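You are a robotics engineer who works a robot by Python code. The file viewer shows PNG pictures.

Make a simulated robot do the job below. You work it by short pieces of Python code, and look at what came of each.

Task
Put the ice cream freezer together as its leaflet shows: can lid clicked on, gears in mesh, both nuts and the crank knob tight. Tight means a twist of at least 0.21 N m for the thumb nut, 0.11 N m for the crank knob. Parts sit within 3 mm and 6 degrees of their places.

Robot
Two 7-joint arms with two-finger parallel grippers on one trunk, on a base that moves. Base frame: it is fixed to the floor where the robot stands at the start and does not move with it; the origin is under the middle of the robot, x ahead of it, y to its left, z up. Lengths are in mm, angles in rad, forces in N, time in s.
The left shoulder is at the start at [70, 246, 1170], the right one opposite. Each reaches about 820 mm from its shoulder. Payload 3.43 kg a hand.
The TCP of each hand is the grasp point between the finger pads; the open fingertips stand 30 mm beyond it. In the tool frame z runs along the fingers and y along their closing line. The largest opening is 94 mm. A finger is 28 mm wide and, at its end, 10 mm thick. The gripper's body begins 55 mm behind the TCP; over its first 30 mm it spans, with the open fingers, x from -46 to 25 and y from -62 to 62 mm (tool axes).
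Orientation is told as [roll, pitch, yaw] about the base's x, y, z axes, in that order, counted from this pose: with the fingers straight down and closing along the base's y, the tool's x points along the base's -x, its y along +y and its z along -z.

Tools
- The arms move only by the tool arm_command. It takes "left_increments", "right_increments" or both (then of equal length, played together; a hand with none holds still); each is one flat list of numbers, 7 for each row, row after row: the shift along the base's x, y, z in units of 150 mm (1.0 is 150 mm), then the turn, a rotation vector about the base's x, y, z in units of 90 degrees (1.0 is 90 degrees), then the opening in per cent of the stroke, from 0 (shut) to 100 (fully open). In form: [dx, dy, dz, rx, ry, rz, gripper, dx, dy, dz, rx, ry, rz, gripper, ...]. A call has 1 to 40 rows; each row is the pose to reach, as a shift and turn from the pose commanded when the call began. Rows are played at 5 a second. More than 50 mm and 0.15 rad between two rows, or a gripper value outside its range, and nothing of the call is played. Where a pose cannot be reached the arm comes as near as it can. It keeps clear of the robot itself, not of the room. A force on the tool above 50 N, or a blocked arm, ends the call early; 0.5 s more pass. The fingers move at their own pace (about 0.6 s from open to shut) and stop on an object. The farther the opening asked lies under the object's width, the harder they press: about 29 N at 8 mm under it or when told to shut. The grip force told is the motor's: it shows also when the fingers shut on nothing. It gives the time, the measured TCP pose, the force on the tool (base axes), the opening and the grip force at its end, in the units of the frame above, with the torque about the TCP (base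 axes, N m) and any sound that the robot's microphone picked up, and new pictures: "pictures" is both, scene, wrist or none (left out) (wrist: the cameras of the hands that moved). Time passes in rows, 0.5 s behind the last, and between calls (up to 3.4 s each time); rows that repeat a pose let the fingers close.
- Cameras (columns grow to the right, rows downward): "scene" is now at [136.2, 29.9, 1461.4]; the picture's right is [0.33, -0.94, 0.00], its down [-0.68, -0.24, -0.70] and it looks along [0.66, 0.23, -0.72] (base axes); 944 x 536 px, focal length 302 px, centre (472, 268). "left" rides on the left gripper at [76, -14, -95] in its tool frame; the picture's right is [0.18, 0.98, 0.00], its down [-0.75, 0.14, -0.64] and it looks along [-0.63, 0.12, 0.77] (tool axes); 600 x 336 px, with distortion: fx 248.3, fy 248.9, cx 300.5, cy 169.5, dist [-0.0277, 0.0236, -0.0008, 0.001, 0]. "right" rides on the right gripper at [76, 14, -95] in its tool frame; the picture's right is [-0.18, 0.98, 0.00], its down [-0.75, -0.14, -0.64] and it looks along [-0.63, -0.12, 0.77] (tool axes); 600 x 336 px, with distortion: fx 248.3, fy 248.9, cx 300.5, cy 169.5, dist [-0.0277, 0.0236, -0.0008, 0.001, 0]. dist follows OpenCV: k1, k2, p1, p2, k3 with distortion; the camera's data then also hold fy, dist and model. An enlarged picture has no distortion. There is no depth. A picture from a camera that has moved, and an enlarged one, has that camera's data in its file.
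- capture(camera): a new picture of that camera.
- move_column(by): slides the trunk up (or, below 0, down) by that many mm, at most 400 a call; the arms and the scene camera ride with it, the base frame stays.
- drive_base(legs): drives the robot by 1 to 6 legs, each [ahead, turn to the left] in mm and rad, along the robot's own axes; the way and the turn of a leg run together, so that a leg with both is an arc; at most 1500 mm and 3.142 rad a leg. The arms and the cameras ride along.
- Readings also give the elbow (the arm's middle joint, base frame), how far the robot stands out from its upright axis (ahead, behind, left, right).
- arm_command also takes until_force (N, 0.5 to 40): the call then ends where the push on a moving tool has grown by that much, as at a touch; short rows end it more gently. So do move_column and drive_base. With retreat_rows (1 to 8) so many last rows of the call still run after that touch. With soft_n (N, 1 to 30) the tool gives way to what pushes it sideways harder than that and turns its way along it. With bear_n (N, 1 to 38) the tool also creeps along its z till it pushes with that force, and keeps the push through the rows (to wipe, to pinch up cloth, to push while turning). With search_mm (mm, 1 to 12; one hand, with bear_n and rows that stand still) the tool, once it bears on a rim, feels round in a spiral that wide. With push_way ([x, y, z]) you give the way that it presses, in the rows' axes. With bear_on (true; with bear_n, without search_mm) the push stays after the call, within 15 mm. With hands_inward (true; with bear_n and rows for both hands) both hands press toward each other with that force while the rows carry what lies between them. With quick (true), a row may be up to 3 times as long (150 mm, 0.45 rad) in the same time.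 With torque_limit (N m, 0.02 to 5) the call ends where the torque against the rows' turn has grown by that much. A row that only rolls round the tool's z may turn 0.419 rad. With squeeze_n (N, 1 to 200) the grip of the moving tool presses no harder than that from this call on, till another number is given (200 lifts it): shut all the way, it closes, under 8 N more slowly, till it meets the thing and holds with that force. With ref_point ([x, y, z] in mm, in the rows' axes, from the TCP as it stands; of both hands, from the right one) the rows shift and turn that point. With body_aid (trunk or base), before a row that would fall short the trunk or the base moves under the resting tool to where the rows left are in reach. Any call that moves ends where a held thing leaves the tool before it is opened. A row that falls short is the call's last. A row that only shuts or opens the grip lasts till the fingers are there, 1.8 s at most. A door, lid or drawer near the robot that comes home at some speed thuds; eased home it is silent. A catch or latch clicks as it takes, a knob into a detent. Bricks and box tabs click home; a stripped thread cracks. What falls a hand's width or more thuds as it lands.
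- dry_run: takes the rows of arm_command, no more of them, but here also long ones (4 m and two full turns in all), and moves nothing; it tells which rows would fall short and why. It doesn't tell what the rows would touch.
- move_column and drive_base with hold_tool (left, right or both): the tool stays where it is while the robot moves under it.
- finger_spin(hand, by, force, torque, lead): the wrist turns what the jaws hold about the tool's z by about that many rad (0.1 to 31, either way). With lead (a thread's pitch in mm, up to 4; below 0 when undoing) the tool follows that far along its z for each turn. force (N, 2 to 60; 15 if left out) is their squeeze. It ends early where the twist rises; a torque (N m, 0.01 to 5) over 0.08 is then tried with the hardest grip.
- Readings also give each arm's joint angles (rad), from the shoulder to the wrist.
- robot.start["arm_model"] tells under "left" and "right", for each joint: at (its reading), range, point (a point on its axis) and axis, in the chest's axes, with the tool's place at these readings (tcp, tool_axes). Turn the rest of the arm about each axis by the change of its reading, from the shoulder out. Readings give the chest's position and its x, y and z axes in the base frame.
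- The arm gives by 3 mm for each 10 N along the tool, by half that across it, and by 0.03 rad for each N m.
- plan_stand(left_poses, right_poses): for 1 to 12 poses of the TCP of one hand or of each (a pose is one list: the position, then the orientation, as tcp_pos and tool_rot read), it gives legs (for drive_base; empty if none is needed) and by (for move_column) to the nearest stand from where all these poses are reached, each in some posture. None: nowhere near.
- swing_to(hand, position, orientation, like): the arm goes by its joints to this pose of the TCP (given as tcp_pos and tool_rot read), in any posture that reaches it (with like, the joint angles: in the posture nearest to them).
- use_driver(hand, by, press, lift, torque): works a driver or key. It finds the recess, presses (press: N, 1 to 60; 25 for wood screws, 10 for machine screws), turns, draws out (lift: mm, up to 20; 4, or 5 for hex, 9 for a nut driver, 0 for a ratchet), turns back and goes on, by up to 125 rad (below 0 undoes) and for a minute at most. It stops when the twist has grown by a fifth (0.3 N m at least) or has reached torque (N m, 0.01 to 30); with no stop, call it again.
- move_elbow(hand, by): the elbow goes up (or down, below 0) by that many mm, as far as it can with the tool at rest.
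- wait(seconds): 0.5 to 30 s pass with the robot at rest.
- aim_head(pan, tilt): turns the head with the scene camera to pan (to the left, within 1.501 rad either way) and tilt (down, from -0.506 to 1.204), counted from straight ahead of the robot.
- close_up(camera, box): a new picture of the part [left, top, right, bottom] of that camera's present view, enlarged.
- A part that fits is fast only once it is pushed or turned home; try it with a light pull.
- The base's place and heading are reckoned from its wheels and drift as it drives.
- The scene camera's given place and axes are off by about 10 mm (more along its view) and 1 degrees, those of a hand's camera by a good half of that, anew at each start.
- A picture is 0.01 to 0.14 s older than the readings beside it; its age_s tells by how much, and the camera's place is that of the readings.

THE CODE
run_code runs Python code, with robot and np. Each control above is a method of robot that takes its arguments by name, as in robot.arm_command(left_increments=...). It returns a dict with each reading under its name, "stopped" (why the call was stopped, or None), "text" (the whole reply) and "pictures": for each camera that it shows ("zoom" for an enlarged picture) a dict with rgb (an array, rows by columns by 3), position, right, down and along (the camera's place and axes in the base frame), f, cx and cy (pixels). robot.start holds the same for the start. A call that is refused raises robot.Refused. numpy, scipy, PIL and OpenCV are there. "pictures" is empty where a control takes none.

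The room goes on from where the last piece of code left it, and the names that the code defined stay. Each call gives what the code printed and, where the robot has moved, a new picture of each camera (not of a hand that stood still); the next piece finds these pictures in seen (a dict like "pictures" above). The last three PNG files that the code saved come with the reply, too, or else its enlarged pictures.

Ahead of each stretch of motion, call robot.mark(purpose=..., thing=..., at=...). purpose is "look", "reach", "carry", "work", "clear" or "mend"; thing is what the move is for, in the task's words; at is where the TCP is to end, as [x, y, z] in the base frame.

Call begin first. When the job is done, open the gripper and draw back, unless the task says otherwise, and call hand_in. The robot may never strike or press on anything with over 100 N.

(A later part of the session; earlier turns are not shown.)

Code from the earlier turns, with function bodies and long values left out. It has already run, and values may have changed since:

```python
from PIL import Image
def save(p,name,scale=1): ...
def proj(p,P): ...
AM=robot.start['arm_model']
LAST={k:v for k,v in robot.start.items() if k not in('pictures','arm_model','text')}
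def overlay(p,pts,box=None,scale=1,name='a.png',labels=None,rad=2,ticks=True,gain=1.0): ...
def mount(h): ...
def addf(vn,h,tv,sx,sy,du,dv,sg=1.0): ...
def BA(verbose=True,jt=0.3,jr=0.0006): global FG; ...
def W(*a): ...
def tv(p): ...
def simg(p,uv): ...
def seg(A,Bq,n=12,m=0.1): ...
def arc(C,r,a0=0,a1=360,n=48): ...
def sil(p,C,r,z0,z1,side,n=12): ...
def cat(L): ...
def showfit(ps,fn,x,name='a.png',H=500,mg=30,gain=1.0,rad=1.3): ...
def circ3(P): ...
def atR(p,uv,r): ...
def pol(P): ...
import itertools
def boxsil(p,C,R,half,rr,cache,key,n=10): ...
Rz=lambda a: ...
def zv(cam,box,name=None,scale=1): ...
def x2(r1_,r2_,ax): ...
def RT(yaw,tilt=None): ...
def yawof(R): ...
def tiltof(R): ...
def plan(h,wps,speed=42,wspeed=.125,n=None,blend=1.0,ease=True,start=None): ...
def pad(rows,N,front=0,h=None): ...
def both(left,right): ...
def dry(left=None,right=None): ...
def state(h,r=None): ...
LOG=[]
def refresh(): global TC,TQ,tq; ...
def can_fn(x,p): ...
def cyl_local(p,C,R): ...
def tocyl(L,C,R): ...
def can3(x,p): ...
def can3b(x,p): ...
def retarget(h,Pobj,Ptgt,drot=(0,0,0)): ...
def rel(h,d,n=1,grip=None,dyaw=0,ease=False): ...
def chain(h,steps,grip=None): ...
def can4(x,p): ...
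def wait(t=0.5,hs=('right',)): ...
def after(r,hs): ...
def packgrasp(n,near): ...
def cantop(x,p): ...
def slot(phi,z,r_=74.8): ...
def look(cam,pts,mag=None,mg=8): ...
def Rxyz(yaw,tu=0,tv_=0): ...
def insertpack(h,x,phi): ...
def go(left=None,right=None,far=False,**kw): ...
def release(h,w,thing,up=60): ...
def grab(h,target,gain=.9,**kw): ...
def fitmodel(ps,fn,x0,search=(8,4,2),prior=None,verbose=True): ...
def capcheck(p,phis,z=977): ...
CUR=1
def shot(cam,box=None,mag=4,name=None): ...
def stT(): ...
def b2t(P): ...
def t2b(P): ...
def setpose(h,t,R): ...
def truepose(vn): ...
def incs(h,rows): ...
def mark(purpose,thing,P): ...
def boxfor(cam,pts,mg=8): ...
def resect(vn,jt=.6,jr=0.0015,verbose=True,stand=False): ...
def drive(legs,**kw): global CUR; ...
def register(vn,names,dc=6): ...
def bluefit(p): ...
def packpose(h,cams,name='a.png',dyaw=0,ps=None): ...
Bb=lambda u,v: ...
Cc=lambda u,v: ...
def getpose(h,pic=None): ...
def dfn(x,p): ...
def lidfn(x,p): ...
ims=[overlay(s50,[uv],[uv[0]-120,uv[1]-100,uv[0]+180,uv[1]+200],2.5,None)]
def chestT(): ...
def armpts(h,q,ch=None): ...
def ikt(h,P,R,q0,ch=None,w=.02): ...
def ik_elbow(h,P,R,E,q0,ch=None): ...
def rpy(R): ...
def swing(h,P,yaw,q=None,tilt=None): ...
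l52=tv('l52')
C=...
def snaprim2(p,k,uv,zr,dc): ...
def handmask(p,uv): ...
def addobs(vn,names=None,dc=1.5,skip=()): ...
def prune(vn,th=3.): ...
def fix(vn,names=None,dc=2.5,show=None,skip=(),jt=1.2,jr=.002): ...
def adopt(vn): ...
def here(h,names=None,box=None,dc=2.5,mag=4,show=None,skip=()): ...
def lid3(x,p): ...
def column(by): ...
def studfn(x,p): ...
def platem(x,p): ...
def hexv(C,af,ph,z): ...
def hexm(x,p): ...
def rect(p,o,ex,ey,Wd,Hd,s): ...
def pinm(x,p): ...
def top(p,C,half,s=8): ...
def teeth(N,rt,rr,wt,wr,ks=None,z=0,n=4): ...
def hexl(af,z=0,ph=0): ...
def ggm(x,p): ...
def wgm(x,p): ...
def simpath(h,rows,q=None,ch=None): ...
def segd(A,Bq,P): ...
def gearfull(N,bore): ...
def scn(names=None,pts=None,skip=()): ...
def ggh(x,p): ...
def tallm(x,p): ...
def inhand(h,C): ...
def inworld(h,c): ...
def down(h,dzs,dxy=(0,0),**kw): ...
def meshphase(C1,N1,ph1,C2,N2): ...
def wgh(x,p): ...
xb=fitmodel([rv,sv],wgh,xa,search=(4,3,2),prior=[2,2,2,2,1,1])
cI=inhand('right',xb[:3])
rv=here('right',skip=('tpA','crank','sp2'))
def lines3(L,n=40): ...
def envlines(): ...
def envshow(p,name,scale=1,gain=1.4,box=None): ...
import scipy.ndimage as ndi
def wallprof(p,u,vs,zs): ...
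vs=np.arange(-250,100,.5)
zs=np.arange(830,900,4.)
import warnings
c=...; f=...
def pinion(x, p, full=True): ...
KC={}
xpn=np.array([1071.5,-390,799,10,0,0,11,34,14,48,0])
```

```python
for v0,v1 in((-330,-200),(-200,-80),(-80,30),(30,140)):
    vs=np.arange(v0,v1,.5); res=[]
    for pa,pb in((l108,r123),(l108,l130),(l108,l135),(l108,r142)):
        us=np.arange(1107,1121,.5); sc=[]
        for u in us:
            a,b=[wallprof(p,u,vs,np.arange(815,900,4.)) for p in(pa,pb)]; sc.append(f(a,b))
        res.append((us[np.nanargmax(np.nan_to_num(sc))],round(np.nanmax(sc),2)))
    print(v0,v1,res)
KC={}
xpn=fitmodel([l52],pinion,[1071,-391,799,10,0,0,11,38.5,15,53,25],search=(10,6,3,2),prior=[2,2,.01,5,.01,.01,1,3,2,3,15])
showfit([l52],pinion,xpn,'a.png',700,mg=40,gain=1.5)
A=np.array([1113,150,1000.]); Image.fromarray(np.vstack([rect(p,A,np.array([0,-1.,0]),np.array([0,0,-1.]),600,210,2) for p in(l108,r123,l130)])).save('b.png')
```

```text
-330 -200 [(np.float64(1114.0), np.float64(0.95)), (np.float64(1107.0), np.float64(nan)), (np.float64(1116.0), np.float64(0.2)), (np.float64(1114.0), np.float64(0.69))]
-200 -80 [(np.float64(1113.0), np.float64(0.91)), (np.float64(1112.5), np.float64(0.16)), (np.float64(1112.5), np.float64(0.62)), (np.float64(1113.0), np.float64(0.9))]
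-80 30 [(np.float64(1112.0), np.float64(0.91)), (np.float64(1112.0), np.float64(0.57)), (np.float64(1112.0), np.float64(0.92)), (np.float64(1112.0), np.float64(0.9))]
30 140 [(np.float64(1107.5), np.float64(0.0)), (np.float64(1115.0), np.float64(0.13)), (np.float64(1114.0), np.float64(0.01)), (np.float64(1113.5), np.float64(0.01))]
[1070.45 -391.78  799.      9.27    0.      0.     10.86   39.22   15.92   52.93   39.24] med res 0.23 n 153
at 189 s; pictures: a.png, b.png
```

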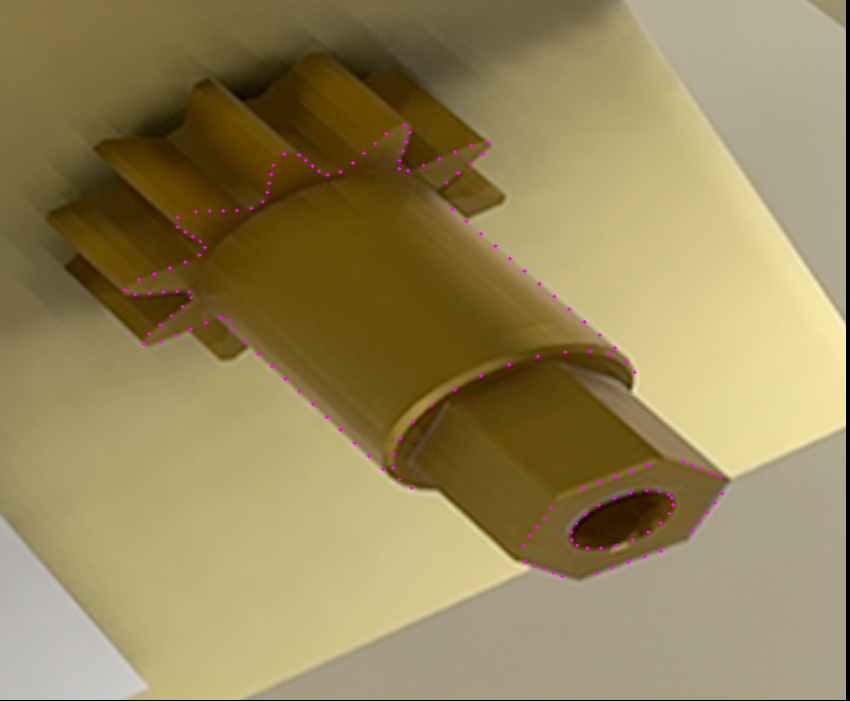

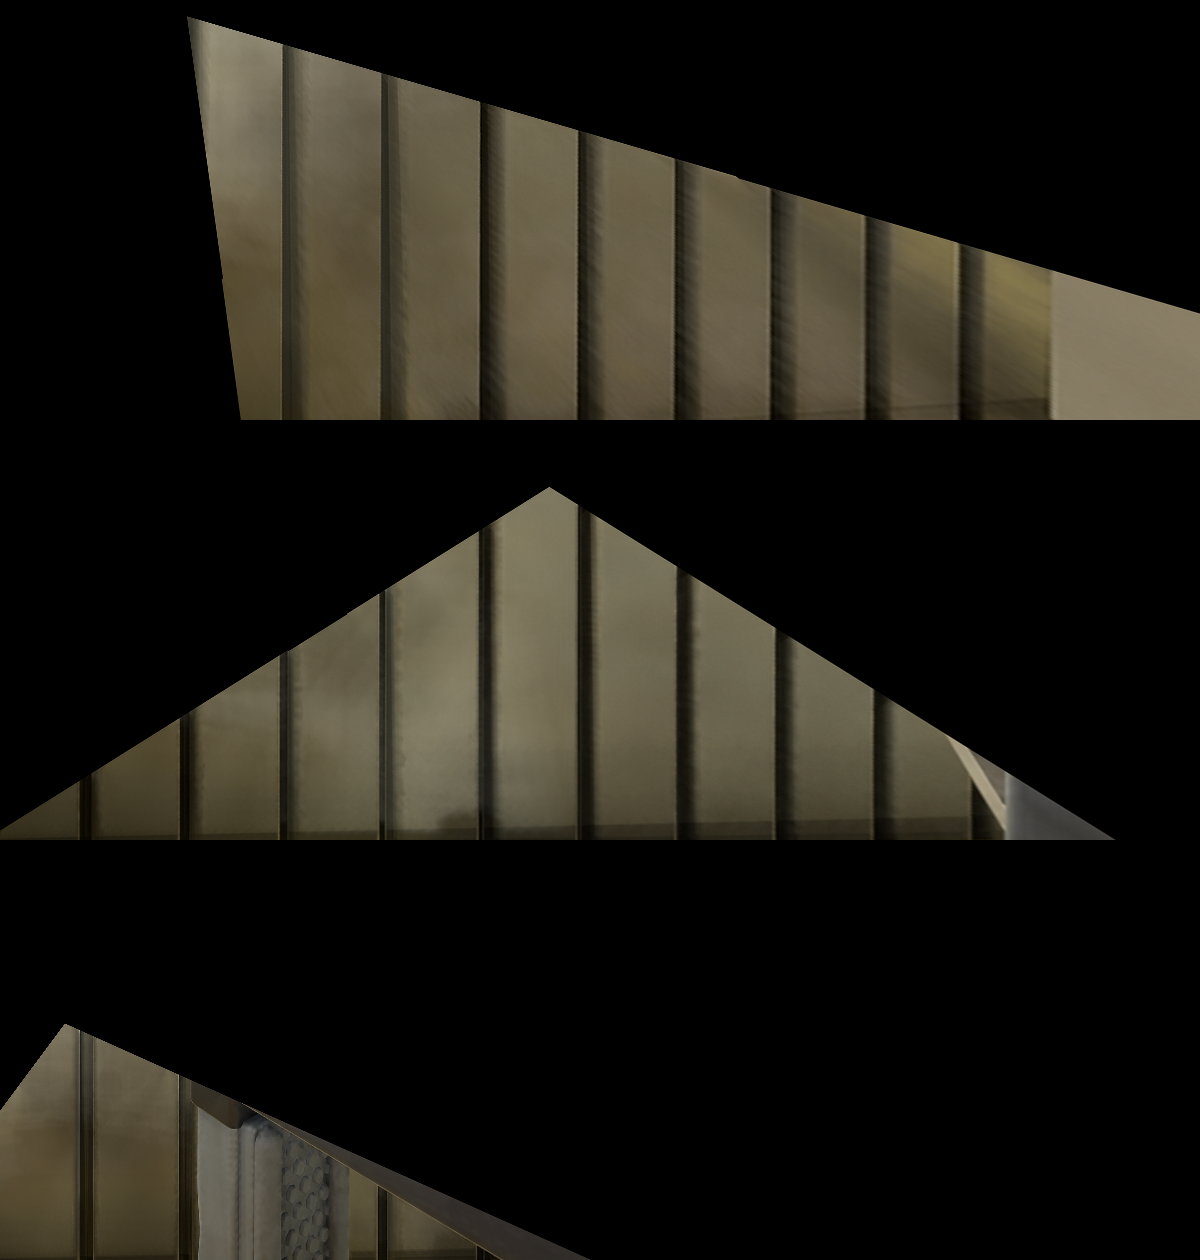

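```python
c,C=chestT(); print(c,C, LAST['robot x, y, heading'], b2t([*LAST['robot x, y, heading'][:2],0])); print([l for l in LAST['text'].split('\n') if 'stands' in l or 'ahead' in l])
ax=b2t([*LAST['robot x, y, heading'][:2],0])
def colpts(xf=-60,hw=75,xb=-200):
    return lines3([(ax+C@[x,y,300],ax+C@[x,y,1100]) for x,y in((xf,hw),(xf,-hw),(xb,hw))],40)
ims=[]
for p in(r131,r123,l135):
    E=colpts(); ok=(E-p['position'])@p['along']>30; ims.append(overlay(p,proj(p,E[ok]),[0,0,1000,980],.6,None,rad=1.5,gain=1.8))
Image.fromarray(np.hstack(ims)).save('a.png')
print(np.array(AM['left']['point']).round(),np.array(AM['left']['range']),np.array(AM['right']['range']))
```

```text
[ 359.39  -19.99 1221.7 ] [[ 1.   -0.01  0.  ]
 [ 0.01  1.    0.  ]
 [ 0.   -0.    1.  ]] [340.2, 113.2, 0.383] [359.32 -18.79   0.  ]
Traceback (most recent call last):
  File "code128", line 1, in <module>
    c,C=chestT(); print(c,C, LAST['robot x, y, heading'], b2t([*LAST['robot x, y, heading'][:2],0])); print([l for l in LAST['text'].split('\n') if 'stands' in l or 'ahead' in l])
                                                                                                                        ~~~~^^^^^^^^
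KeyError: 'text'
at 189 s; pictures: none, as the robot has not moved
```

```python
print([l for l in LOG[-1].split('\n') if 'stands' in l or 'ahead' in l])
ax=b2t([*LAST['robot x, y, heading'][:2],0])
def colpts(xf=-60,hw=75,xb=-200):
    return lines3([(ax+C@[x,y,300],ax+C@[x,y,1100]) for x,y in((xf,hw),(xf,-hw),(xb,hw))],40)
ims=[]
for p in(r131,r123,l135):
    E=colpts(); ok=(E-p['position'])@p['along']>30; ims.append(overlay(p,proj(p,E[ok]),[0,0,1000,980],.6,None,rad=1.5,gain=1.8))
Image.fromarray(np.hstack(ims)).save('a.png')
print(np.array(AM['left']['point']).round(),np.array(AM['left']['range']),np.array(AM['right']['range']))
```

```text
['stands out: [495.0, 272.0, 538.0, 309.0]']
[[ 70. 177.   0.]
 [ 70. 246.   0.]
 [ 90. 240.  84.]
 [166. 234. 274.]
 [270. 264. 251.]
 [462. 329. 147.]
 [462. 329.  92.]] [[-1.15  2.97]
 [-0.4   2.57]
 [-2.57  2.57]
 [ 0.03  2.51]
 [-2.86  2.86]
 [-2.86  2.86]
 [-3.    3.  ]] [[-1.15  2.97]
 [-0.4   2.57]
 [-2.57  2.57]
 [ 0.03  2.51]
 [-2.86  2.86]
 [-2.86  2.86]
 [-3.    3.  ]]
at 189 s; pictures: a.png
```

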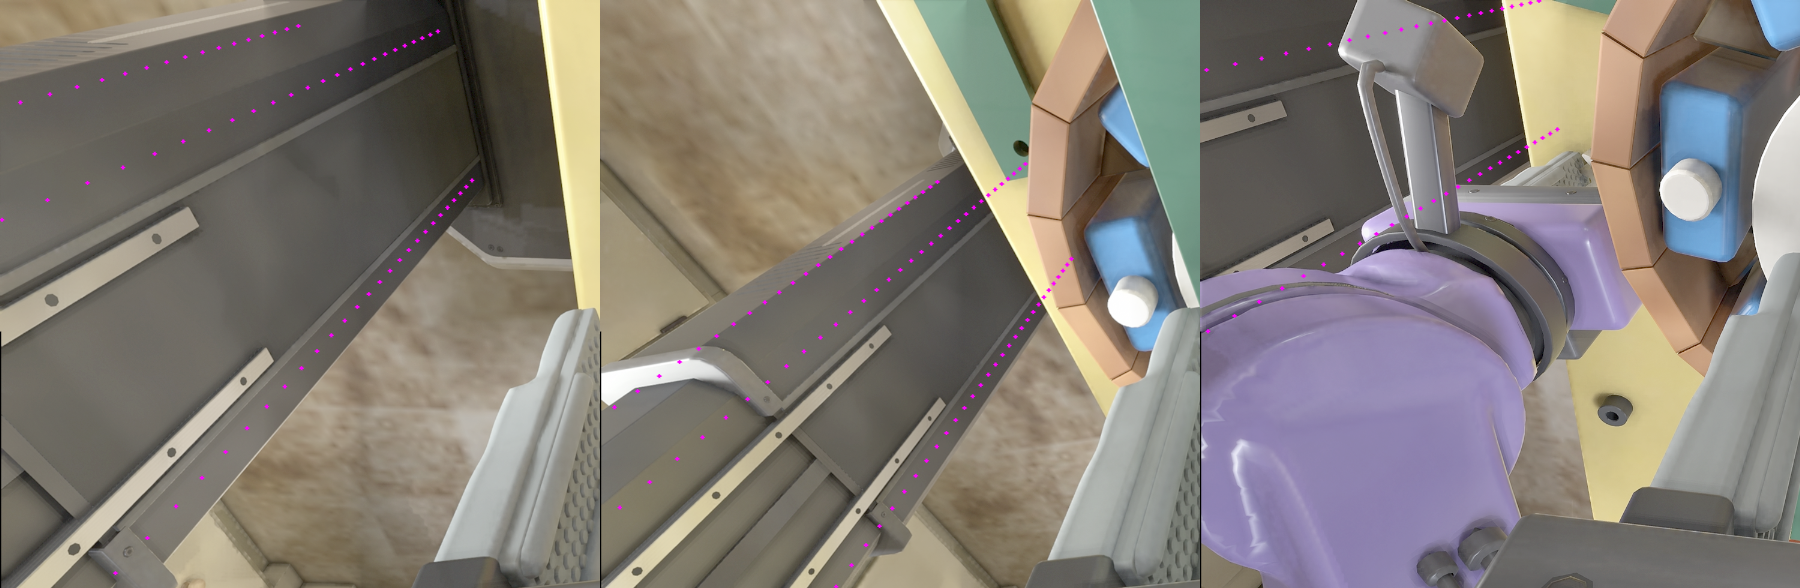

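```python
def sdbox(P,lo,hi):
    lo=np.array(lo,float);hi=np.array(hi,float); d=np.maximum(lo-P,P-hi); return np.linalg.norm(np.maximum(d,0),axis=-1)+np.minimum(d.max(-1),0)
def sdpoly(Q,V):
    V=np.array(V,float); d=np.full(len(Q),1e9); ins=np.ones(len(Q),bool)
    for a,b in zip(V,np.roll(V,-1,0)):
        e=b-a; w=Q-a; t=np.clip(w@e/(e@e),0,1); d=np.minimum(d,np.linalg.norm(w-t[:,None]*e,axis=1)); ins&=(e[0]*w[:,1]-e[1]*w[:,0])>=0
    return np.where(ins,-d,d)
def prism(P,V,v0,v1):
    a=sdpoly(P[:,[0,2]],V); b=np.maximum(v0-P[:,1],P[:,1]-v1); return np.hypot(np.maximum(a,0),np.maximum(b,0))+np.minimum(np.maximum(a,b),0)
def sdcyl(P,C,r,z0,z1):
    a=np.linalg.norm(P[:,:2]-C,axis=1)-r; b=np.maximum(z0-P[:,2],P[:,2]-z1); return np.hypot(np.maximum(a,0),np.maximum(b,0))+np.minimum(np.maximum(a,b),0)
def envd(P):
    Pw=P.copy(); Pw[:,0]+=.0078*P[:,1]
    return {'wall':sdbox(Pw,[1112,-390,0],[1600,2000,1200]),'counter':sdbox(P,[1050,-425,1195],[1600,2000,1235]),'bottles':sdbox(P,[1090,-380,1230],[1300,800,1450]),
     'board':prism(P,[(836,802),(842,802),(994,1062),(989,1065)],-479,-54),'strutL':prism(P,[(840,802),(1021,802),(959,1005)],-137,-131),'strutR':prism(P,[(840,802),(1024,802),(962,1005)],-401,-395),
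     'tub':sdcyl(P,[747.3,155.7],106,799,980),'bridge':sdbox(P,[721,22,955],[774,290,BRT[0]]),'pin':sdcyl(P,[747.4,79],4,999,1061),'studs':np.minimum(sdcyl(P,[747.4,37.8],4,999,1030),sdcyl(P,[747.4,273.6],4,999,1030)),
     'table':sdbox(P,[528,-497,760],[1103,472,799]),'foot':sdbox(P,[838,-479,799],[1033,-54,802.5])}
BRT=[1011]
def boxp(x0,x1,y0,y1,z0,z1,n=5): 
    g=np.array(list(itertools.product(np.linspace(x0,x1,n),np.linspace(y0,y1,n),np.linspace(z0,z1,n)))); 
    return g[((g==[x0,y0,z0])|(g==[x1,y1,z1])).sum(1)>=2]
def handpts(h,w):
    s=1 if h=='right' else -1; L={}
    L['tips']=(np.vstack([boxp(-11,11,q*(w/2+3),q*(w/2+7),10,27,3) for q in(-1,1)]),3)
    L['fing']=(np.vstack([boxp(-11,11,q*(w/2+3),q*(w/2+15),-55,7,5) for q in(-1,1)]),3)
    L['body']=(boxp(-21,21,-45,45,-108,-59,9),4); L['back']=(boxp(-43,-25,-14,14,-135,-75,4),3)
    L['cam']=(np.array([[87,s*16,-108.],[60,s*11,-120],[40,s*7,-128]]),np.array([24,12,12])); L['ring']=(np.array([[0,0,-120.],[0,0,-140],[0,0,-160]]),np.array([37,38,42]))
    return L
def clear(h,q,ch,w,detail=False,skip=()):
    P,R,pts=armpts(h,q,ch); L={k:(a@R.T+P,r) for k,(a,r) in handpts(h,w).items()}
    L['wrist']=(pts[5:6],49); L['fore']=(np.linspace(pts[5],pts[3],12),np.linspace(46,52,12)); L['elbow']=(pts[3:4],72); L['upper']=(np.linspace(pts[3],pts[1],6),62)
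    A=np.vstack([a for a,r in L.values()]); rr=np.concatenate([np.broadcast_to(r,len(a)) for a,r in L.values()]); idx=np.cumsum([0]+[len(a) for a,r in L.values()]); out={}
    for e,d in envd(A).items():
        d=d-rr
        for k,i,j in zip(L,idx,idx[1:]):
            if k in('tips','fing') and e in ('table','foot','bridge','pin','studs') or (k,e) in skip: continue
            out[k,e]=d[i:j].min()
    return out
def worst(o,n=4): return [(k,round(float(v),1)) for k,v in sorted(o.items(),key=lambda kv:kv[1])[:n]]
def stand(u,v,hd,z): return np.array([u,v,z],float),Rz(np.radians(hd))
def tiltR(az,th,camup=True):
    """tool leaning by th from vertical, its wrist toward azimuth az (deg from +u); closing axis level; camera on the upper side"""
    d=np.array([np.cos(np.radians(az)),np.sin(np.radians(az)),0]); yaw=az if camup else az-180
    return yaw,np.cross([0,0,1],d)*th
def tiltP(C,az,th,zc,back=0):
    """TCP such that the fingertips' lower corner is at height zc under point C"""
    yaw,t=tiltR(az,th); R=RT(yaw,t); d=np.array([np.cos(np.radians(az)),np.sin(np.radians(az)),0])
    return np.array([C[0],C[1],zc+3])+back*d-R@[-11,0,27],yaw,t
def family(h,P,R,ch,n=40,seed=0):
    rs=np.random.RandomState(seed); rg=np.array(AM[h]['range']); out=[]
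    for i in range(n):
        q0=rs.uniform(rg[:,0]*.7+rg[:,1]*.3,rg[:,0]*.3+rg[:,1]*.7); q0[5]=rs.choice([-1,1]); q0[6]=rs.uniform(-2.5,2.5)
        q,e=ik_elbow(h,P,R,ch[0]+rs.randn(3)*300+[200,0,0],q0,ch)
        if e<1: out.append(q)
    return out
SP2=np.array([1066.4,-210.9]); 
for th in(30,35,40,45,50):
  for az in(93,96,99,102):
    P,y,t=tiltP(SP2,az,th,801); R=RT(y,t); L={k:(a@R.T+P,r) for k,(a,r) in handpts('left',32).items()}; L['wrist']=((P-190*R[:,2])[None],49)
    o={(k,e):(d-r).min() for k,(a,r) in L.items() for e,d in envd(a).items() if not(k in('tips','fing') and e in('table','foot'))}
    print(th,az,(P-190*R[:,2]).round(),worst(o,3))
```

```text
30 93 [1061. -112.  997.] [(('body', 'wall'), -1.0), (('wrist', 'wall'), 2.7), (('cam', 'wall'), 6.5)]
30 96 [1056. -112.  997.] [(('body', 'wall'), -0.1), (('cam', 'wall'), 5.6), (('wrist', 'wall'), 7.8)]
30 99 [1051. -113.  997.] [(('body', 'wall'), 1.0), (('cam', 'wall'), 4.8), (('fing', 'wall'), 12.2)]
30 102 [1046. -114.  997.] [(('body', 'wall'), 2.2), (('cam', 'wall'), 4.1), (('fing', 'wall'), 12.1)]
35 93 [1060.  -96.  988.] [(('body', 'wall'), -0.7), (('wrist', 'wall'), 3.4), (('cam', 'wall'), 7.1)]
35 96 [1054.  -96.  988.] [(('body', 'wall'), 0.7), (('cam', 'wall'), 7.0), (('wrist', 'wall'), 9.4)]
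35 99 [1048.  -97.  988.] [(('body', 'wall'), 2.2), (('cam', 'wall'), 7.0), (('fing', 'wall'), 12.6)]
35 102 [1042.  -98.  988.] [(('body', 'wall'), 3.8), (('cam', 'wall'), 7.0), (('body', 'strutL'), 11.0)]
40 93 [1060.  -80.  977.] [(('body', 'wall'), -0.3), (('wrist', 'wall'), 4.1), (('cam', 'wall'), 7.8)]
40 96 [1053.  -81.  977.] [(('body', 'wall'), 1.4), (('cam', 'wall'), 8.5), (('wrist', 'wall'), 10.9)]
40 99 [1046.  -81.  977.] [(('body', 'wall'), 3.3), (('body', 'strutL'), 9.0), (('cam', 'wall'), 9.2)]
40 102 [1039.  -83.  977.] [(('body', 'wall'), 5.3), (('body', 'strutL'), 6.0), (('cam', 'wall'), 9.9)]
45 93 [1059.  -65.  965.] [(('body', 'wall'), -0.0), (('wrist', 'wall'), 4.7), (('cam', 'wall'), 8.4)]
45 96 [1051.  -66.  965.] [(('body', 'wall'), 2.1), (('body', 'strutL'), 8.0), (('cam', 'wall'), 9.9)]
45 99 [1044.  -67.  965.] [(('body', 'wall'), 4.4), (('body', 'strutL'), 5.0), (('cam', 'wall'), 11.3)]
45 102 [1036.  -68.  965.] [(('body', 'strutL'), 1.7), (('body', 'wall'), 6.8), (('cam', 'wall'), 12.8)]
50 93 [1058.  -52.  952.] [(('body', 'wall'), 0.3), (('wrist', 'wall'), 5.3), (('body', 'strutL'), 8.0)]
50 96 [1050.  -53.  952.] [(('body', 'wall'), 2.8), (('body', 'strutL'), 4.8), (('cam', 'wall'), 11.2)]
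50 99 [1042.  -54.  952.] [(('body', 'strutL'), 1.5), (('body', 'wall'), 5.5), (('cam', 'wall'), 13.4)]
50 102 [1033.  -55.  952.] [(('body', 'strutL'), -1.9), (('body', 'wall'), 8.2), (('fing', 'wall'), 14.1)]
at 189 s; pictures: none, as the robot has not moved
```

```python
pp=np.array(AM['left']['point']); LU=np.linalg.norm(pp[3]-pp[1]); LF=np.linalg.norm(pp[5]-pp[3]); print(LU,LF)
def elbows(h,Wr,ch,n=36):
    S=ch[0]+ch[1]@[70,246 if h=='left' else -246,0]; d=Wr-S; D=np.linalg.norm(d)
    if D>LU+LF-12: return D,[]
    a=(LU**2-LF**2+D*D)/(2*D); r=np.sqrt(LU**2-a*a); e=d/D; up=np.array([0,0,1.])-e*e[2]; up/=np.linalg.norm(up); out=np.cross(up,e)*(1 if h=='left' else -1); res=[]
    for ang in range(-20,121,10):
        E=S+e*a+r*(np.cos(np.radians(ang))*up+np.sin(np.radians(ang))*out)
        A=np.vstack([np.linspace(Wr,E,16),E[None],np.linspace(E,S,6)]); rr=np.r_[np.linspace(47,52,16),72,[62]*6]
        o={k:(v-rr).min() for k,v in envd(A).items()}; k=min(o,key=o.get); res.append((ang,o[k],k,E))
    return D,res
for hd in(0,-15,-30,-45):
  u0=528-22-(-55*np.cos(np.radians(hd))+97*abs(np.sin(np.radians(hd))))
  for v0 in(-170,-90,0,80):
    for z in(1220,1290):
      s=''
      for th in(30,35,40,45):
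        P,y,t=tiltP(SP2-[7,0],96,th,801); Wr=P-190*RT(y,t)[:,2]; D,res=elbows('left',Wr,stand(u0,v0,hd,z))
        good=[r[0] for r in res if r[1]>10]; s+=f' | {th}: D{D:.0f} '+(f'{min(good)}..{max(good)}' if good else '-')
      print(hd,round(u0),v0,z,s)
```

```text
291.07610688615443 335.86059608117176
0 561 -170 1220  | 30: D510 - | 35: D507 - | 40: D505 - | 45: D506 70..100
0 561 -170 1290  | 30: D544 - | 35: D542 - | 40: D542 - | 45: D544 -
0 561 -90 1220  | 30: D544 - | 35: D539 - | 40: D536 - | 45: D534 60..100
0 561 -90 1290  | 30: D577 - | 35: D573 - | 40: D571 - | 45: D571 100..100
0 561 0 1220  | 30: D594 - | 35: D587 - | 40: D581 - | 45: D577 60..110
0 561 0 1290  | 30: D624 - | 35: D618 - | 40: D614 - | 45: D611 -
0 561 80 1220  | 30: D645 - | 35: D637 - | 40: D629 - | 45: D624 -
0 561 80 1290  | 30: D673 - | 35: D665 - | 40: D660 - | 45: D656 -
-15 534 -170 1220  | 30: D472 - | 35: D470 - | 40: D470 - | 45: D471 60..100
-15 534 -170 1290  | 30: D509 - | 35: D508 - | 40: D509 - | 45: D512 80..100
-15 534 -90 1220  | 30: D505 - | 35: D501 - | 40: D498 80..110 | 45: D497 50..110
-15 534 -90 1290  | 30: D540 - | 35: D537 - | 40: D535 - | 45: D536 70..120
-15 534 0 1220  | 30: D554 - | 35: D547 - | 40: D542 70..110 | 45: D539 50..110
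-15 534 0 1290  | 30: D586 - | 35: D580 - | 40: D577 - | 45: D575 60..120
-15 534 80 1220  | 30: D605 - | 35: D597 - | 40: D590 90..120 | 45: D585 40..120
-15 534 80 1290  | 30: D634 - | 35: D627 - | 40: D622 - | 45: D619 -
-30 505 -170 1220  | 30: D440 - | 35: D440 - | 40: D441 - | 45: D444 60..100
-30 505 -170 1290  | 30: D480 - | 35: D480 - | 40: D483 - | 45: D487 80..80
-30 505 -90 1220  | 30: D469 - | 35: D465 - | 40: D463 70..110 | 45: D464 70..110
-30 505 -90 1290  | 30: D506 - | 35: D504 - | 40: D504 - | 45: D506 60..120
-30 505 0 1220  | 30: D514 - | 35: D507 100..120 | 40: D503 80..120 | 45: D501 70..110
-30 505 0 1290  | 30: D548 - | 35: D543 - | 40: D540 90..120 | 45: D540 60..120
-30 505 80 1220  | 30: D563 - | 35: D555 100..120 | 40: D549 60..120 | 45: D544 40..120
-30 505 80 1290  | 30: D594 - | 35: D587 - | 40: D583 110..110 | 45: D580 60..120
-45 476 -170 1220  | 30: D420 - | 35: D421 - | 40: D424 - | 45: D429 -
-45 476 -170 1290  | 30: D461 - | 35: D463 - | 40: D468 - | 45: D474 -
-45 476 -90 1220  | 30: D439 - | 35: D438 - | 40: D438 90..100 | 45: D440 60..100
-45 476 -90 1290  | 30: D479 - | 35: D479 - | 40: D480 - | 45: D484 70..110
-45 476 0 1220  | 30: D477 - | 35: D472 90..110 | 40: D470 80..110 | 45: D469 80..110
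-45 476 0 1290  | 30: D514 - | 35: D511 - | 40: D509 80..110 | 45: D510 80..120
-45 476 80 1220  | 30: D522 - | 35: D515 80..120 | 40: D510 80..120 | 45: D507 80..120
-45 476 80 1290  | 30: D555 - | 35: D550 - | 40: D547 80..120 | 45: D545 80..120
at 189 s; pictures: none, as the robot has not moved
```

```python
def sweep(h,P,R,ch,w,angs=range(0,121,15),seeds=None):
    Wr=P-190*R[:,2]; D,res=elbows(h,Wr,ch); out=[]
    S=ch[0]+ch[1]@[70,246 if h=='left' else -246,0]
    for r in res:
        if r[0] not in angs: continue
        got=[]
        for q0 in seeds or [[1.5,.5,-.5*(1 if h=='left' else -1),1.3,a,b,c] for a,b,c in((0,-1,0),(0,-1,2),(0,-1,-2),(1.5,1,0),(-1.5,1,0),(1.5,-1,0),(-1.5,-1,0),(0,1,0))]:
            q,e=ik_elbow(h,P,R,r[3],np.array(q0,float),ch)
            if e<.5 and np.linalg.norm(armpts(h,q,ch)[2][3]-r[3])<15 and all(np.abs(q-g).max()>.3 for g in got): got.append(q)
        for q in got: print(r[0],'D%.0f'%D,'elb',r[3].round(),'q',q.round(2),worst(clear(h,q,ch,w),4)); out.append((r[0],q))
    return out
P2=stand(520,-70,-22,1221)
P,y,t=tiltP(SP2-[4.5,0],96,42,801); print(P,y,t); oL=sweep('left',P,RT(y,t),P2,36,angs=(50,60,70,80,90,100,110))
P1=stand(520,-70,15,1221); PN=np.array([1070.5,-391.8])
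y,t=tiltR(-100,42); R=RT(y,t); P=np.array([*PN,826])-R@[0,0,16]; print(P,y,t); oR=sweep('right',P,R,P1,40,angs=(20,40,50,60,70,80,90,100))
p=tv(robot.capture(camera='scene')['pictures']['scene'] | {'cam':'scene','stand':CUR}) if False else None
sfull=shot('scene',[600,0,944,536],2,'sfull'); sfull=tv('sfull'); save(sfull,'a.png')
```

```text
[1060.87 -201.06  831.43] 96 [-41.77  -4.39   0.  ]
50 D492 elb [ 968.  140. 1219.] q [ 1.65  0.48  0.69  1.53  0.14 -0.09  1.53] [(('body', 'strutL'), 6.0), (('body', 'wall'), 6.2), (('fore', 'board'), 6.5), (('elbow', 'counter'), 10.1)]
50 D492 elb [ 968.  140. 1219.] q [ 1.66  0.46  0.66  1.53 -2.81  0.1  -1.87] [(('fore', 'board'), 5.3), (('body', 'strutL'), 6.0), (('body', 'wall'), 6.2), (('elbow', 'counter'), 10.0)]
60 D492 elb [ 965.  163. 1195.] q [ 1.54  0.57  0.86  1.53 -0.95 -0.16  2.52] [(('body', 'strutL'), 6.0), (('body', 'wall'), 6.2), (('elbow', 'counter'), 12.9), (('fore', 'board'), 13.0)]
70 D492 elb [ 959.  183. 1168.] q [ 1.42  0.64  1.05  1.53 -1.28 -0.28  2.79] [(('body', 'strutL'), 6.0), (('body', 'wall'), 6.2), (('cam', 'wall'), 13.5), (('fing', 'wall'), 15.6)]
80 D492 elb [ 949.  199. 1140.] q [ 1.27  0.69  1.26  1.53 -1.43 -0.41  2.87] [(('body', 'strutL'), 6.0), (('body', 'wall'), 6.2), (('cam', 'wall'), 13.5), (('fing', 'wall'), 15.6)]
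90 D492 elb [ 935.  210. 1111.] q [ 1.1   0.72  1.49  1.53 -1.52 -0.54  2.9 ] [(('body', 'strutL'), 6.0), (('body', 'wall'), 6.2), (('cam', 'wall'), 13.5), (('fing', 'wall'), 15.6)]
100 D492 elb [ 919.  216. 1082.] q [ 0.93  0.72  1.72  1.53 -1.59 -0.67  2.9 ] [(('body', 'strutL'), 6.0), (('body', 'wall'), 6.2), (('cam', 'wall'), 13.5), (('fing', 'wall'), 15.6)]
110 D492 elb [ 900.  216. 1054.] q [ 0.77  0.68  1.94  1.53 -1.65 -0.8   2.89] [(('body', 'strutL'), 6.0), (('body', 'wall'), 6.2), (('cam', 'wall'), 13.5), (('fing', 'wall'), 15.6)]
[1068.64 -402.34  837.89] -100 [41.36 -7.29  0.  ]
20 D521 elb [ 863. -486. 1257.] q [ 1.99  1.   -0.04  1.37  0.71 -0.99  0.99] [(('fore', 'board'), -10.2), (('fing', 'wall'), 8.3), (('tips', 'wall'), 12.2), (('fing', 'strutR'), 13.0)]
40 D521 elb [ 824. -524. 1230.] q [ 1.93  1.24  0.27  1.37  0.23 -0.94  1.25] [(('fore', 'board'), -0.1), (('fing', 'wall'), 8.3), (('tips', 'wall'), 12.2), (('fing', 'strutR'), 13.0)]
40 D521 elb [ 824. -524. 1230.] q [ 1.9   1.26  0.33  1.37  2.81  0.94 -2.36] [(('fore', 'board'), 0.9), (('fing', 'wall'), 8.3), (('tips', 'wall'), 12.2), (('fing', 'strutR'), 13.0)]
50 D521 elb [ 804. -537. 1211.] q [ 1.76  1.34  0.56  1.37 -0.01 -0.96  1.39] [(('fore', 'board'), 3.5), (('fing', 'wall'), 8.3), (('tips', 'wall'), 12.2), (('fing', 'strutR'), 13.0)]
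50 D521 elb [ 804. -537. 1211.] q [ 1.76  1.34  0.56  1.37  2.63  0.96 -2.26] [(('fore', 'board'), 3.5), (('fing', 'wall'), 8.3), (('tips', 'wall'), 12.2), (('fing', 'strutR'), 13.0)]
60 D521 elb [ 785. -546. 1189.] q [ 1.27  1.42  1.17  1.37 -0.22 -1.    1.54] [(('fore', 'board'), 6.0), (('fing', 'wall'), 8.3), (('tips', 'wall'), 12.2), (('fing', 'strutR'), 13.0)]
60 D521 elb [ 785. -546. 1189.] q [ 1.27  1.42  1.17  1.37  2.39  1.   -2.14] [(('fore', 'board'), 6.0), (('fing', 'wall'), 8.3), (('tips', 'wall'), 12.2), (('fing', 'strutR'), 13.0)]
70 D521 elb [ 768. -550. 1165.] q [ 0.48  1.41  2.09  1.37 -0.41 -1.07  1.67] [(('fore', 'board'), 7.2), (('fing', 'wall'), 8.3), (('tips', 'wall'), 12.2), (('fing', 'strutR'), 13.0)]
70 D521 elb [ 768. -550. 1165.] q [ 0.48  1.41  2.09  1.37  2.15  1.07 -2.05] [(('fore', 'board'), 7.1), (('fing', 'wall'), 8.3), (('tips', 'wall'), 12.2), (('fing', 'strutR'), 13.0)]
80 D521 elb [ 752. -550. 1139.] q [ 0.13  1.36  2.52  1.37 -0.53 -1.13  1.75] [(('fore', 'board'), 7.2), (('fing', 'wall'), 8.3), (('tips', 'wall'), 12.2), (('fing', 'strutR'), 13.0)]
80 D521 elb [ 752. -550. 1139.] q [ 0.13  1.36  2.52  1.37  2.    1.13 -2.  ] [(('fore', 'board'), 7.2), (('fing', 'wall'), 8.3), (('tips', 'wall'), 12.2), (('fing', 'strutR'), 13.0)]
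at 189 s; pictures: a.png
```

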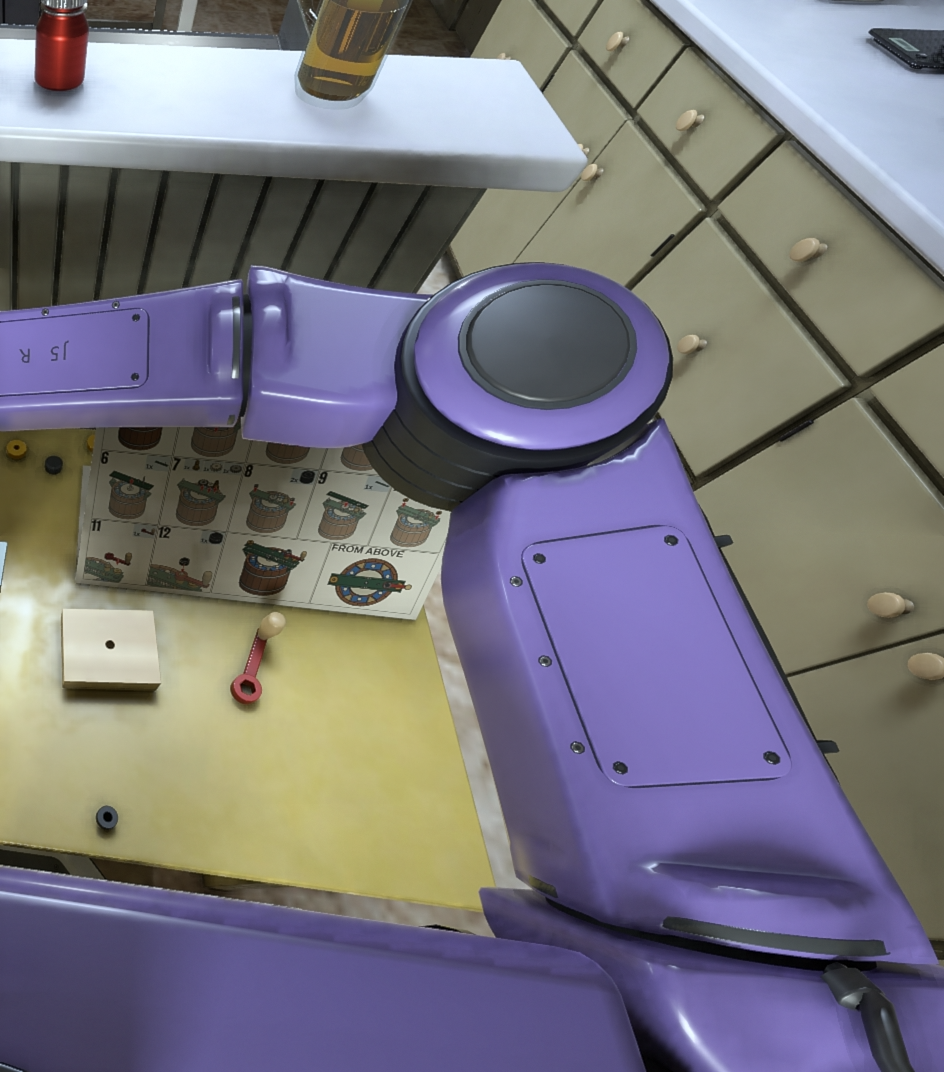

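```python
P2=stand(520,-84,-22,1221); P1=stand(520,-84,0,1221)
P,y,t=tiltP(SP2-[4.5,0],96,42,801)
for q in sorted(family('left',P,RT(y,t),P2,60),key=lambda q:(q[5]>0,-armpts('left',q,P2)[2][3][2])):
    E=armpts('left',q,P2)[2][3]
    if 1040<E[2]<1230 and E[1]>100: print(E.round(),q.round(2),worst(clear('left',q,P2,36,skip=[(a,'wall') for a in('body','cam','fing','tips')]+[('body','strutL')]),2))
for th,az in((50,-97),(55,-100)):
    y,t=tiltR(az,th); R=RT(y,t); P=np.array([*PN,831])-R@[0,0,21]; print(P,y,t); oR=sweep('right',P,R,P1,40,angs=(0,20,40,60,80,100),seeds=[[1.5,.5,.5,1.3,a,b,c] for a,b,c in((0,-1,1),(2,1,-2),(-2,1,-2))])
print(LAST['right_joint angles'],LAST['left_joint angles']); print(np.array(AM['left']['axis']).round(2),AM['left']['at'])
```

```text
[ 967.  139. 1219.] [ 1.65  0.52  0.69  1.56  0.1  -0.1   1.54] [(('fore', 'board'), 6.3), (('elbow', 'counter'), 10.7)]
[ 967.  143. 1216.] [ 1.64  0.54  0.71  1.56 -0.12 -0.1   1.74] [(('fore', 'board'), 7.3), (('elbow', 'counter'), 11.1)]
[ 954.  186. 1162.] [ 1.38  0.7   1.11  1.56 -1.32 -0.31  2.79] [(('wrist', 'wall'), 15.9), (('fore', 'board'), 18.0)]
[ 950.  192. 1152.] [ 1.32  0.72  1.18  1.56 -1.37 -0.36  2.82] [(('wrist', 'wall'), 15.9), (('fore', 'board'), 18.7)]
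[ 950.  192. 1151.] [ 1.32  0.72  1.19  1.56 -1.38 -0.36  2.82] [(('wrist', 'wall'), 15.9), (('fore', 'board'), 18.7)]
[ 903.  214. 1065.] [ 0.8   0.74  1.88  1.56 -1.62 -0.75  2.87] [(('wrist', 'wall'), 16.0), (('fore', 'wall'), 19.0)]
[ 968.  134. 1223.] [ 1.67  0.5   0.66  1.56 -2.81  0.1  -1.91] [(('fore', 'board'), 4.9), (('elbow', 'counter'), 10.4)]
[ 967.  145. 1213.] [ 1.63  0.55  0.73  1.56  2.81  0.1  -1.3 ] [(('fore', 'board'), 7.8), (('elbow', 'counter'), 11.3)]
[ 967.  145. 1213.] [ 1.63  0.55  0.73  1.56  2.81  0.1  -1.3 ] [(('fore', 'board'), 7.8), (('elbow', 'counter'), 11.3)]
[ 967.  145. 1213.] [ 1.63  0.55  0.73  1.56  2.81  0.1  -1.3 ] [(('fore', 'board'), 7.9), (('elbow', 'counter'), 11.4)]
[ 967.  145. 1213.] [ 1.63  0.55  0.73  1.56  2.81  0.1  -1.3 ] [(('fore', 'board'), 7.8), (('elbow', 'counter'), 11.4)]
[ 967.  145. 1213.] [ 1.63  0.55  0.73  1.56  2.81  0.1  -1.3 ] [(('fore', 'board'), 7.9), (('elbow', 'counter'), 11.4)]
[ 967.  145. 1213.] [ 1.63  0.55  0.73  1.56  2.81  0.1  -1.3 ] [(('fore', 'board'), 7.9), (('elbow', 'counter'), 11.4)]
[ 967.  145. 1213.] [ 1.63  0.55  0.73  1.56  2.81  0.1  -1.3 ] [(('fore', 'board'), 7.9), (('elbow', 'counter'), 11.4)]
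[ 967.  145. 1213.] [ 1.63  0.55  0.73  1.56  2.81  0.1  -1.3 ] [(('fore', 'board'), 7.9), (('elbow', 'counter'), 11.4)]
[ 939.  203. 1127.] [ 1.17  0.75  1.38  1.56  1.43  0.47 -0.52] [(('wrist', 'wall'), 16.0), (('fore', 'wall'), 19.0)]
[1068.54 -407.77  844.5 ] -97 [49.63 -6.09  0.  ]
0 D571 elb [ 852. -456. 1220.] q [ 1.68  0.45 -0.05  1.04  1.3  -1.4   1.04] [(('fore', 'board'), -9.4), (('fing', 'wall'), 11.2), (('tips', 'wall'), 13.3), (('fing', 'strutR'), 15.3)]
0 D571 elb [ 852. -456. 1220.] q [ 1.68  0.45 -0.05  1.04 -2.64  1.4  -2.9 ] [(('fore', 'board'), -9.4), (('fing', 'wall'), 11.2), (('tips', 'wall'), 13.3), (('fing', 'strutR'), 15.3)]
20 D571 elb [ 830. -495. 1213.] q [ 1.66  0.63  0.26  1.04  0.89 -1.27  1.13] [(('fore', 'board'), 5.3), (('fing', 'wall'), 11.2), (('tips', 'wall'), 13.3), (('fing', 'strutR'), 15.3)]
40 D571 elb [ 804. -525. 1193.] q [ 1.55  0.8   0.63  1.04  0.47 -1.21  1.28] [(('fing', 'wall'), 11.2), (('tips', 'wall'), 13.3), (('fing', 'strutR'), 15.3), (('fore', 'board'), 17.2)]
40 D571 elb [ 804. -525. 1193.] q [ 1.49  0.84  0.77  1.04  2.81  1.2  -2.46] [(('fing', 'wall'), 11.2), (('tips', 'wall'), 13.3), (('fing', 'strutR'), 15.3), (('fore', 'board'), 20.2)]
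60 D571 elb [ 778. -544. 1162.] q [ 1.34  0.92  1.09  1.04  0.07 -1.22  1.48] [(('fing', 'wall'), 11.2), (('tips', 'wall'), 13.3), (('fing', 'strutR'), 15.3), (('tips', 'strutR'), 20.8)]
60 D571 elb [ 778. -544. 1162.] q [ 1.34  0.92  1.09  1.04  2.54  1.22 -2.34] [(('fing', 'wall'), 11.2), (('tips', 'wall'), 13.3), (('fing', 'strutR'), 15.3), (('tips', 'strutR'), 20.8)]
80 D571 elb [ 755. -550. 1125.] q [ 1.03  0.96  1.63  1.04 -0.29 -1.31  1.67] [(('fing', 'wall'), 11.2), (('tips', 'wall'), 13.3), (('fing', 'strutR'), 15.3), (('tips', 'strutR'), 20.8)]
80 D571 elb [ 755. -550. 1125.] q [ 1.03  0.96  1.63  1.04  2.12  1.31 -2.2 ] [(('fing', 'wall'), 11.2), (('tips', 'wall'), 13.3), (('fing', 'strutR'), 15.3), (('tips', 'strutR'), 20.8)]
100 D571 elb [ 737. -541. 1085.] q [ 0.74  0.9   2.16  1.04 -0.6  -1.46  1.84] [(('fing', 'wall'), 11.2), (('tips', 'wall'), 13.3), (('fing', 'strutR'), 15.3), (('tips', 'strutR'), 20.8)]
100 D571 elb [ 737. -541. 1085.] q [ 0.74  0.9   2.16  1.04  1.71  1.46 -2.14] [(('fing', 'wall'), 11.2), (('tips', 'wall'), 13.3), (('fing', 'strutR'), 15.3), (('tips', 'strutR'), 20.8)]
[1067.51 -408.74  843.05] -100 [54.16 -9.55  0.  ]
0 D574 elb [ 849. -463. 1209.] q [ 1.64  0.47 -0.03  1.02  1.4  -1.46  1.04] [(('fore', 'board'), -0.8), (('tips', 'wall'), 13.0), (('fing', 'strutR'), 13.9), (('fing', 'wall'), 14.0)]
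0 D574 elb [ 849. -463. 1209.] q [ 1.64  0.47 -0.03  1.02 -2.58  1.46 -2.95] [(('fore', 'board'), -0.7), (('tips', 'wall'), 13.0), (('fing', 'strutR'), 13.9), (('fing', 'wall'), 14.0)]
20 D574 elb [ 826. -500. 1203.] q [ 1.61  0.65  0.28  1.02  0.99 -1.32  1.11] [(('tips', 'wall'), 13.0), (('fore', 'board'), 13.4), (('fing', 'strutR'), 13.9), (('fing', 'wall'), 14.0)]
20 D574 elb [ 826. -500. 1203.] q [ 1.63  0.61  0.2   1.02 -2.81  1.35 -2.82] [(('fore', 'board'), 10.2), (('tips', 'wall'), 13.0), (('fing', 'strutR'), 13.9), (('fing', 'wall'), 14.0)]
40 D574 elb [ 799. -529. 1183.] q [ 1.5   0.82  0.65  1.02  0.58 -1.24  1.24] [(('tips', 'wall'), 13.0), (('fing', 'strutR'), 13.9), (('fing', 'wall'), 14.0), (('tips', 'strutR'), 20.9)]
60 D574 elb [ 772. -547. 1154.] q [ 1.28  0.93  1.12  1.02  0.17 -1.23  1.42] [(('tips', 'wall'), 13.0), (('fing', 'strutR'), 13.9), (('fing', 'wall'), 14.0), (('tips', 'strutR'), 20.9)]
60 D574 elb [ 772. -547. 1154.] q [ 1.28  0.93  1.12  1.02  2.63  1.23 -2.4 ] [(('tips', 'wall'), 13.0), (('fing', 'strutR'), 13.9), (('fing', 'wall'), 14.0), (('tips', 'strutR'), 20.9)]
80 D574 elb [ 748. -551. 1117.] q [ 0.98  0.96  1.67  1.02 -0.2  -1.3   1.62] [(('tips', 'wall'), 13.0), (('fing', 'strutR'), 13.9), (('fing', 'wall'), 14.0), (('tips', 'strutR'), 20.9)]
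80 D574 elb [ 748. -551. 1117.] q [ 0.98  0.96  1.67  1.02  2.22  1.3  -2.25] [(('tips', 'wall'), 13.0), (('fing', 'strutR'), 13.9), (('fing', 'wall'), 14.0), (('tips', 'strutR'), 20.9)]
100 D574 elb [ 730. -542. 1079.] q [ 0.69  0.9   2.2   1.02 -0.51 -1.44  1.79] [(('tips', 'wall'), 13.0), (('fing', 'strutR'), 13.9), (('fing', 'wall'), 14.0), (('tips', 'strutR'), 20.9)]
100 D574 elb [ 730. -542. 1079.] q [ 0.69  0.9   2.2   1.02  1.81  1.44 -2.18] [(('tips', 'wall'), 13.0), (('fing', 'strutR'), 13.9), (('fing', 'wall'), 14.0), (('tips', 'strutR'), 20.9)]
[1.845, -0.073, 1.335, 1.527, 1.386, 1.593, -0.632] [2.958, 0.841, 0.131, 2.0, -0.51, -1.445, -0.915]
[[ 0.   -1.    0.  ]
 [-0.97  0.    0.24]
 [-0.24  0.07 -0.97]
 [-0.25  0.96  0.13]
 [-0.84 -0.28  0.46]
 [-0.03 -0.87  0.5 ]
 [-0.   -0.    1.  ]] [2.90213, -0.07138, -0.27978, 1.84045, 0.50824, -1.28718, 0.03264]
at 189 s; pictures: none, as the robot has not moved
```

```python
def row(P,y,t,w): return np.r_[P,y,t,w]
def wp(k): return (k[:3],k[3],k[7],k[4:7])
def backoff(k,d,up=0,du=0):
    k=k.copy(); k[:3]+=-d*RT(k[3],k[4:7])[:,2]+[du,0,up]; return k
def path(h,ks,**kw): return plan(h,[wp(k) for k in ks[1:]],start=ks[0],**kw)
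def simrep(h,rows,q,ch,every=3,skip=()):
    out=simpath(h,rows,q,ch)
    for i,(k,(q,a)) in enumerate(zip(rows,out)):
        if i%every==0 or i==len(rows)-1: print(i,k[:4].round(),'elb',a[3].round(),'q',q.round(2),'err %.0f'%np.linalg.norm(armpts(h,q,ch)[0]-k[:3]),worst(clear(h,q,ch,k[7],skip=skip),3))
    return out[-1][0]
NUT2=np.array([1066.9,-72.3])
kS=row(*tiltP(SP2-[4.5,0],96,42,801),36); kN=row(*tiltP(NUT2,104,42,802.5),42); kD=row(*tiltP([950,130],104,42,802.5),42)
kA=row([950,130,1112],104,tiltR(104,42)[1],42)
# start from the slot posture and run backwards to find the start posture
qS,e=ik_elbow('left',kS[:3],RT(kS[3],kS[4:7]),np.array([935,205,1115]),np.array([1.17,.75,1.38,1.56,1.43,.47,-.52]),P2)
kS1=backoff(kS,0,45); kS1[1]+=10; kS2=kS1.copy(); kS2[1]+=150; kS2[0]-=15; kS2[2]+=20
rows=path('left',[kS,kS1,kS2,backoff(kD,50),kD]); q=simrep('left',rows,qS,P2)
print(); rows=path('left',[kD,backoff(kD,0,30),backoff(kN,0,30),kN]); q=simrep('left',rows,q,P2)
print(); rows=path('left',[kN,backoff(kN,60),row([990,70,980],104,kA[4:7],42),kA]); qA=simrep('left',rows,q,P2)
```

```text
0 [1061. -197.  845.   96.] elb [ 934.  214. 1123.] q [ 1.13  0.79  1.47  1.6   1.36  0.54 -0.52] err 0 [(('body', 'wall'), 6.3), (('body', 'strutL'), 9.1), (('cam', 'wall'), 13.5)]
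3 [1052. -105.  888.   96.] elb [ 898.  297. 1159.] q [ 1.17  1.13  1.49  1.86  1.48  0.6  -0.69] err 0 [(('body', 'wall'), 14.1), (('cam', 'wall'), 21.4), (('fing', 'wall'), 23.5)]
6 [1020.   10.  890.   98.] elb [ 824.  368. 1196.] q [ 1.09  1.5   1.48  2.05  1.74  0.56 -1.04] err 0 [(('body', 'wall'), 46.2), (('cam', 'wall'), 52.8), (('fing', 'wall'), 53.6)]
9 [966. 118. 877. 102.] elb [ 740.  402. 1236.] q [ 1.11  1.84  1.28  2.14  2.11  0.52 -1.55] err 0 [(('body', 'tub'), 51.5), (('ring', 'tub'), 61.2), (('wrist', 'tub'), 63.0)]
12 [948. 140. 833. 104.] elb [ 740.  402. 1223.] q [ 1.2   1.82  1.04  2.06  2.32  0.42 -1.79] err 0 [(('body', 'tub'), 35.5), (('fore', 'tub'), 43.8), (('wrist', 'tub'), 45.6)]

0 [950. 135. 845. 104.] elb [ 737.  403. 1228.] q [ 1.17  1.83  1.11  2.09  2.26  0.44 -1.71] err 0 [(('body', 'tub'), 36.8), (('wrist', 'tub'), 45.7), (('fore', 'tub'), 45.8)]
3 [997.  54. 863. 104.] elb [ 795.  384. 1207.] q [ 1.12  1.62  1.3   2.09  1.84  0.39 -1.09] err 0 [(('fore', 'tub'), 62.5), (('wrist', 'tub'), 67.4), (('body', 'wall'), 72.6)]
6 [1052.  -41.  861.  104.] elb [ 872.  329. 1174.] q [ 1.21  1.27  1.33  1.91  1.52  0.42 -0.62] err 0 [(('body', 'wall'), 18.0), (('fing', 'wall'), 19.1), (('cam', 'wall'), 22.3)]
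8 [1065.  -63.  833.  104.] elb [ 892.  304. 1157.] q [ 1.17  1.15  1.33  1.79  1.54  0.37 -0.61] err 0 [(('body', 'wall'), 5.8), (('fing', 'wall'), 7.0), (('cam', 'wall'), 10.2)]

0 [1062.  -54.  843.  104.] elb [ 885.  313. 1164.] q [ 1.18  1.2   1.33  1.83  1.55  0.39 -0.63] err 0 [(('body', 'wall'), 8.0), (('fing', 'wall'), 9.2), (('cam', 'wall'), 12.4)]
3 [1029.   14.  919.  104.] elb [ 811.  376. 1206.] q [ 1.25  1.56  1.38  2.12  1.62  0.56 -0.82] err 0 [(('body', 'wall'), 41.1), (('fing', 'wall'), 42.3), (('cam', 'wall'), 45.5)]
6 [ 982.   81. 1006.  104.] elb [ 701.  408. 1240.] q [ 1.33  1.98  1.5   2.35  1.77  0.85 -1.09] err 0 [(('cam', 'counter'), 50.1), (('wrist', 'counter'), 60.5), (('fore', 'counter'), 63.5)]
9 [ 954.  124. 1100.  104.] elb [ 625.  403. 1248.] q [ 1.43  2.24  1.74  2.42  1.9   1.22 -1.26] err 0 [(('cam', 'counter'), 58.7), (('body', 'counter'), 61.0), (('wrist', 'counter'), 78.2)]
10 [ 950.  130. 1112.  104.] elb [ 618.  402. 1248.] q [ 1.44  2.27  1.77  2.42  1.91  1.27 -1.28] err 0 [(('body', 'counter'), 62.1), (('cam', 'counter'), 63.7), (('fing', 'counter'), 76.9)]
at 189 s; pictures: none, as the robot has not moved
```

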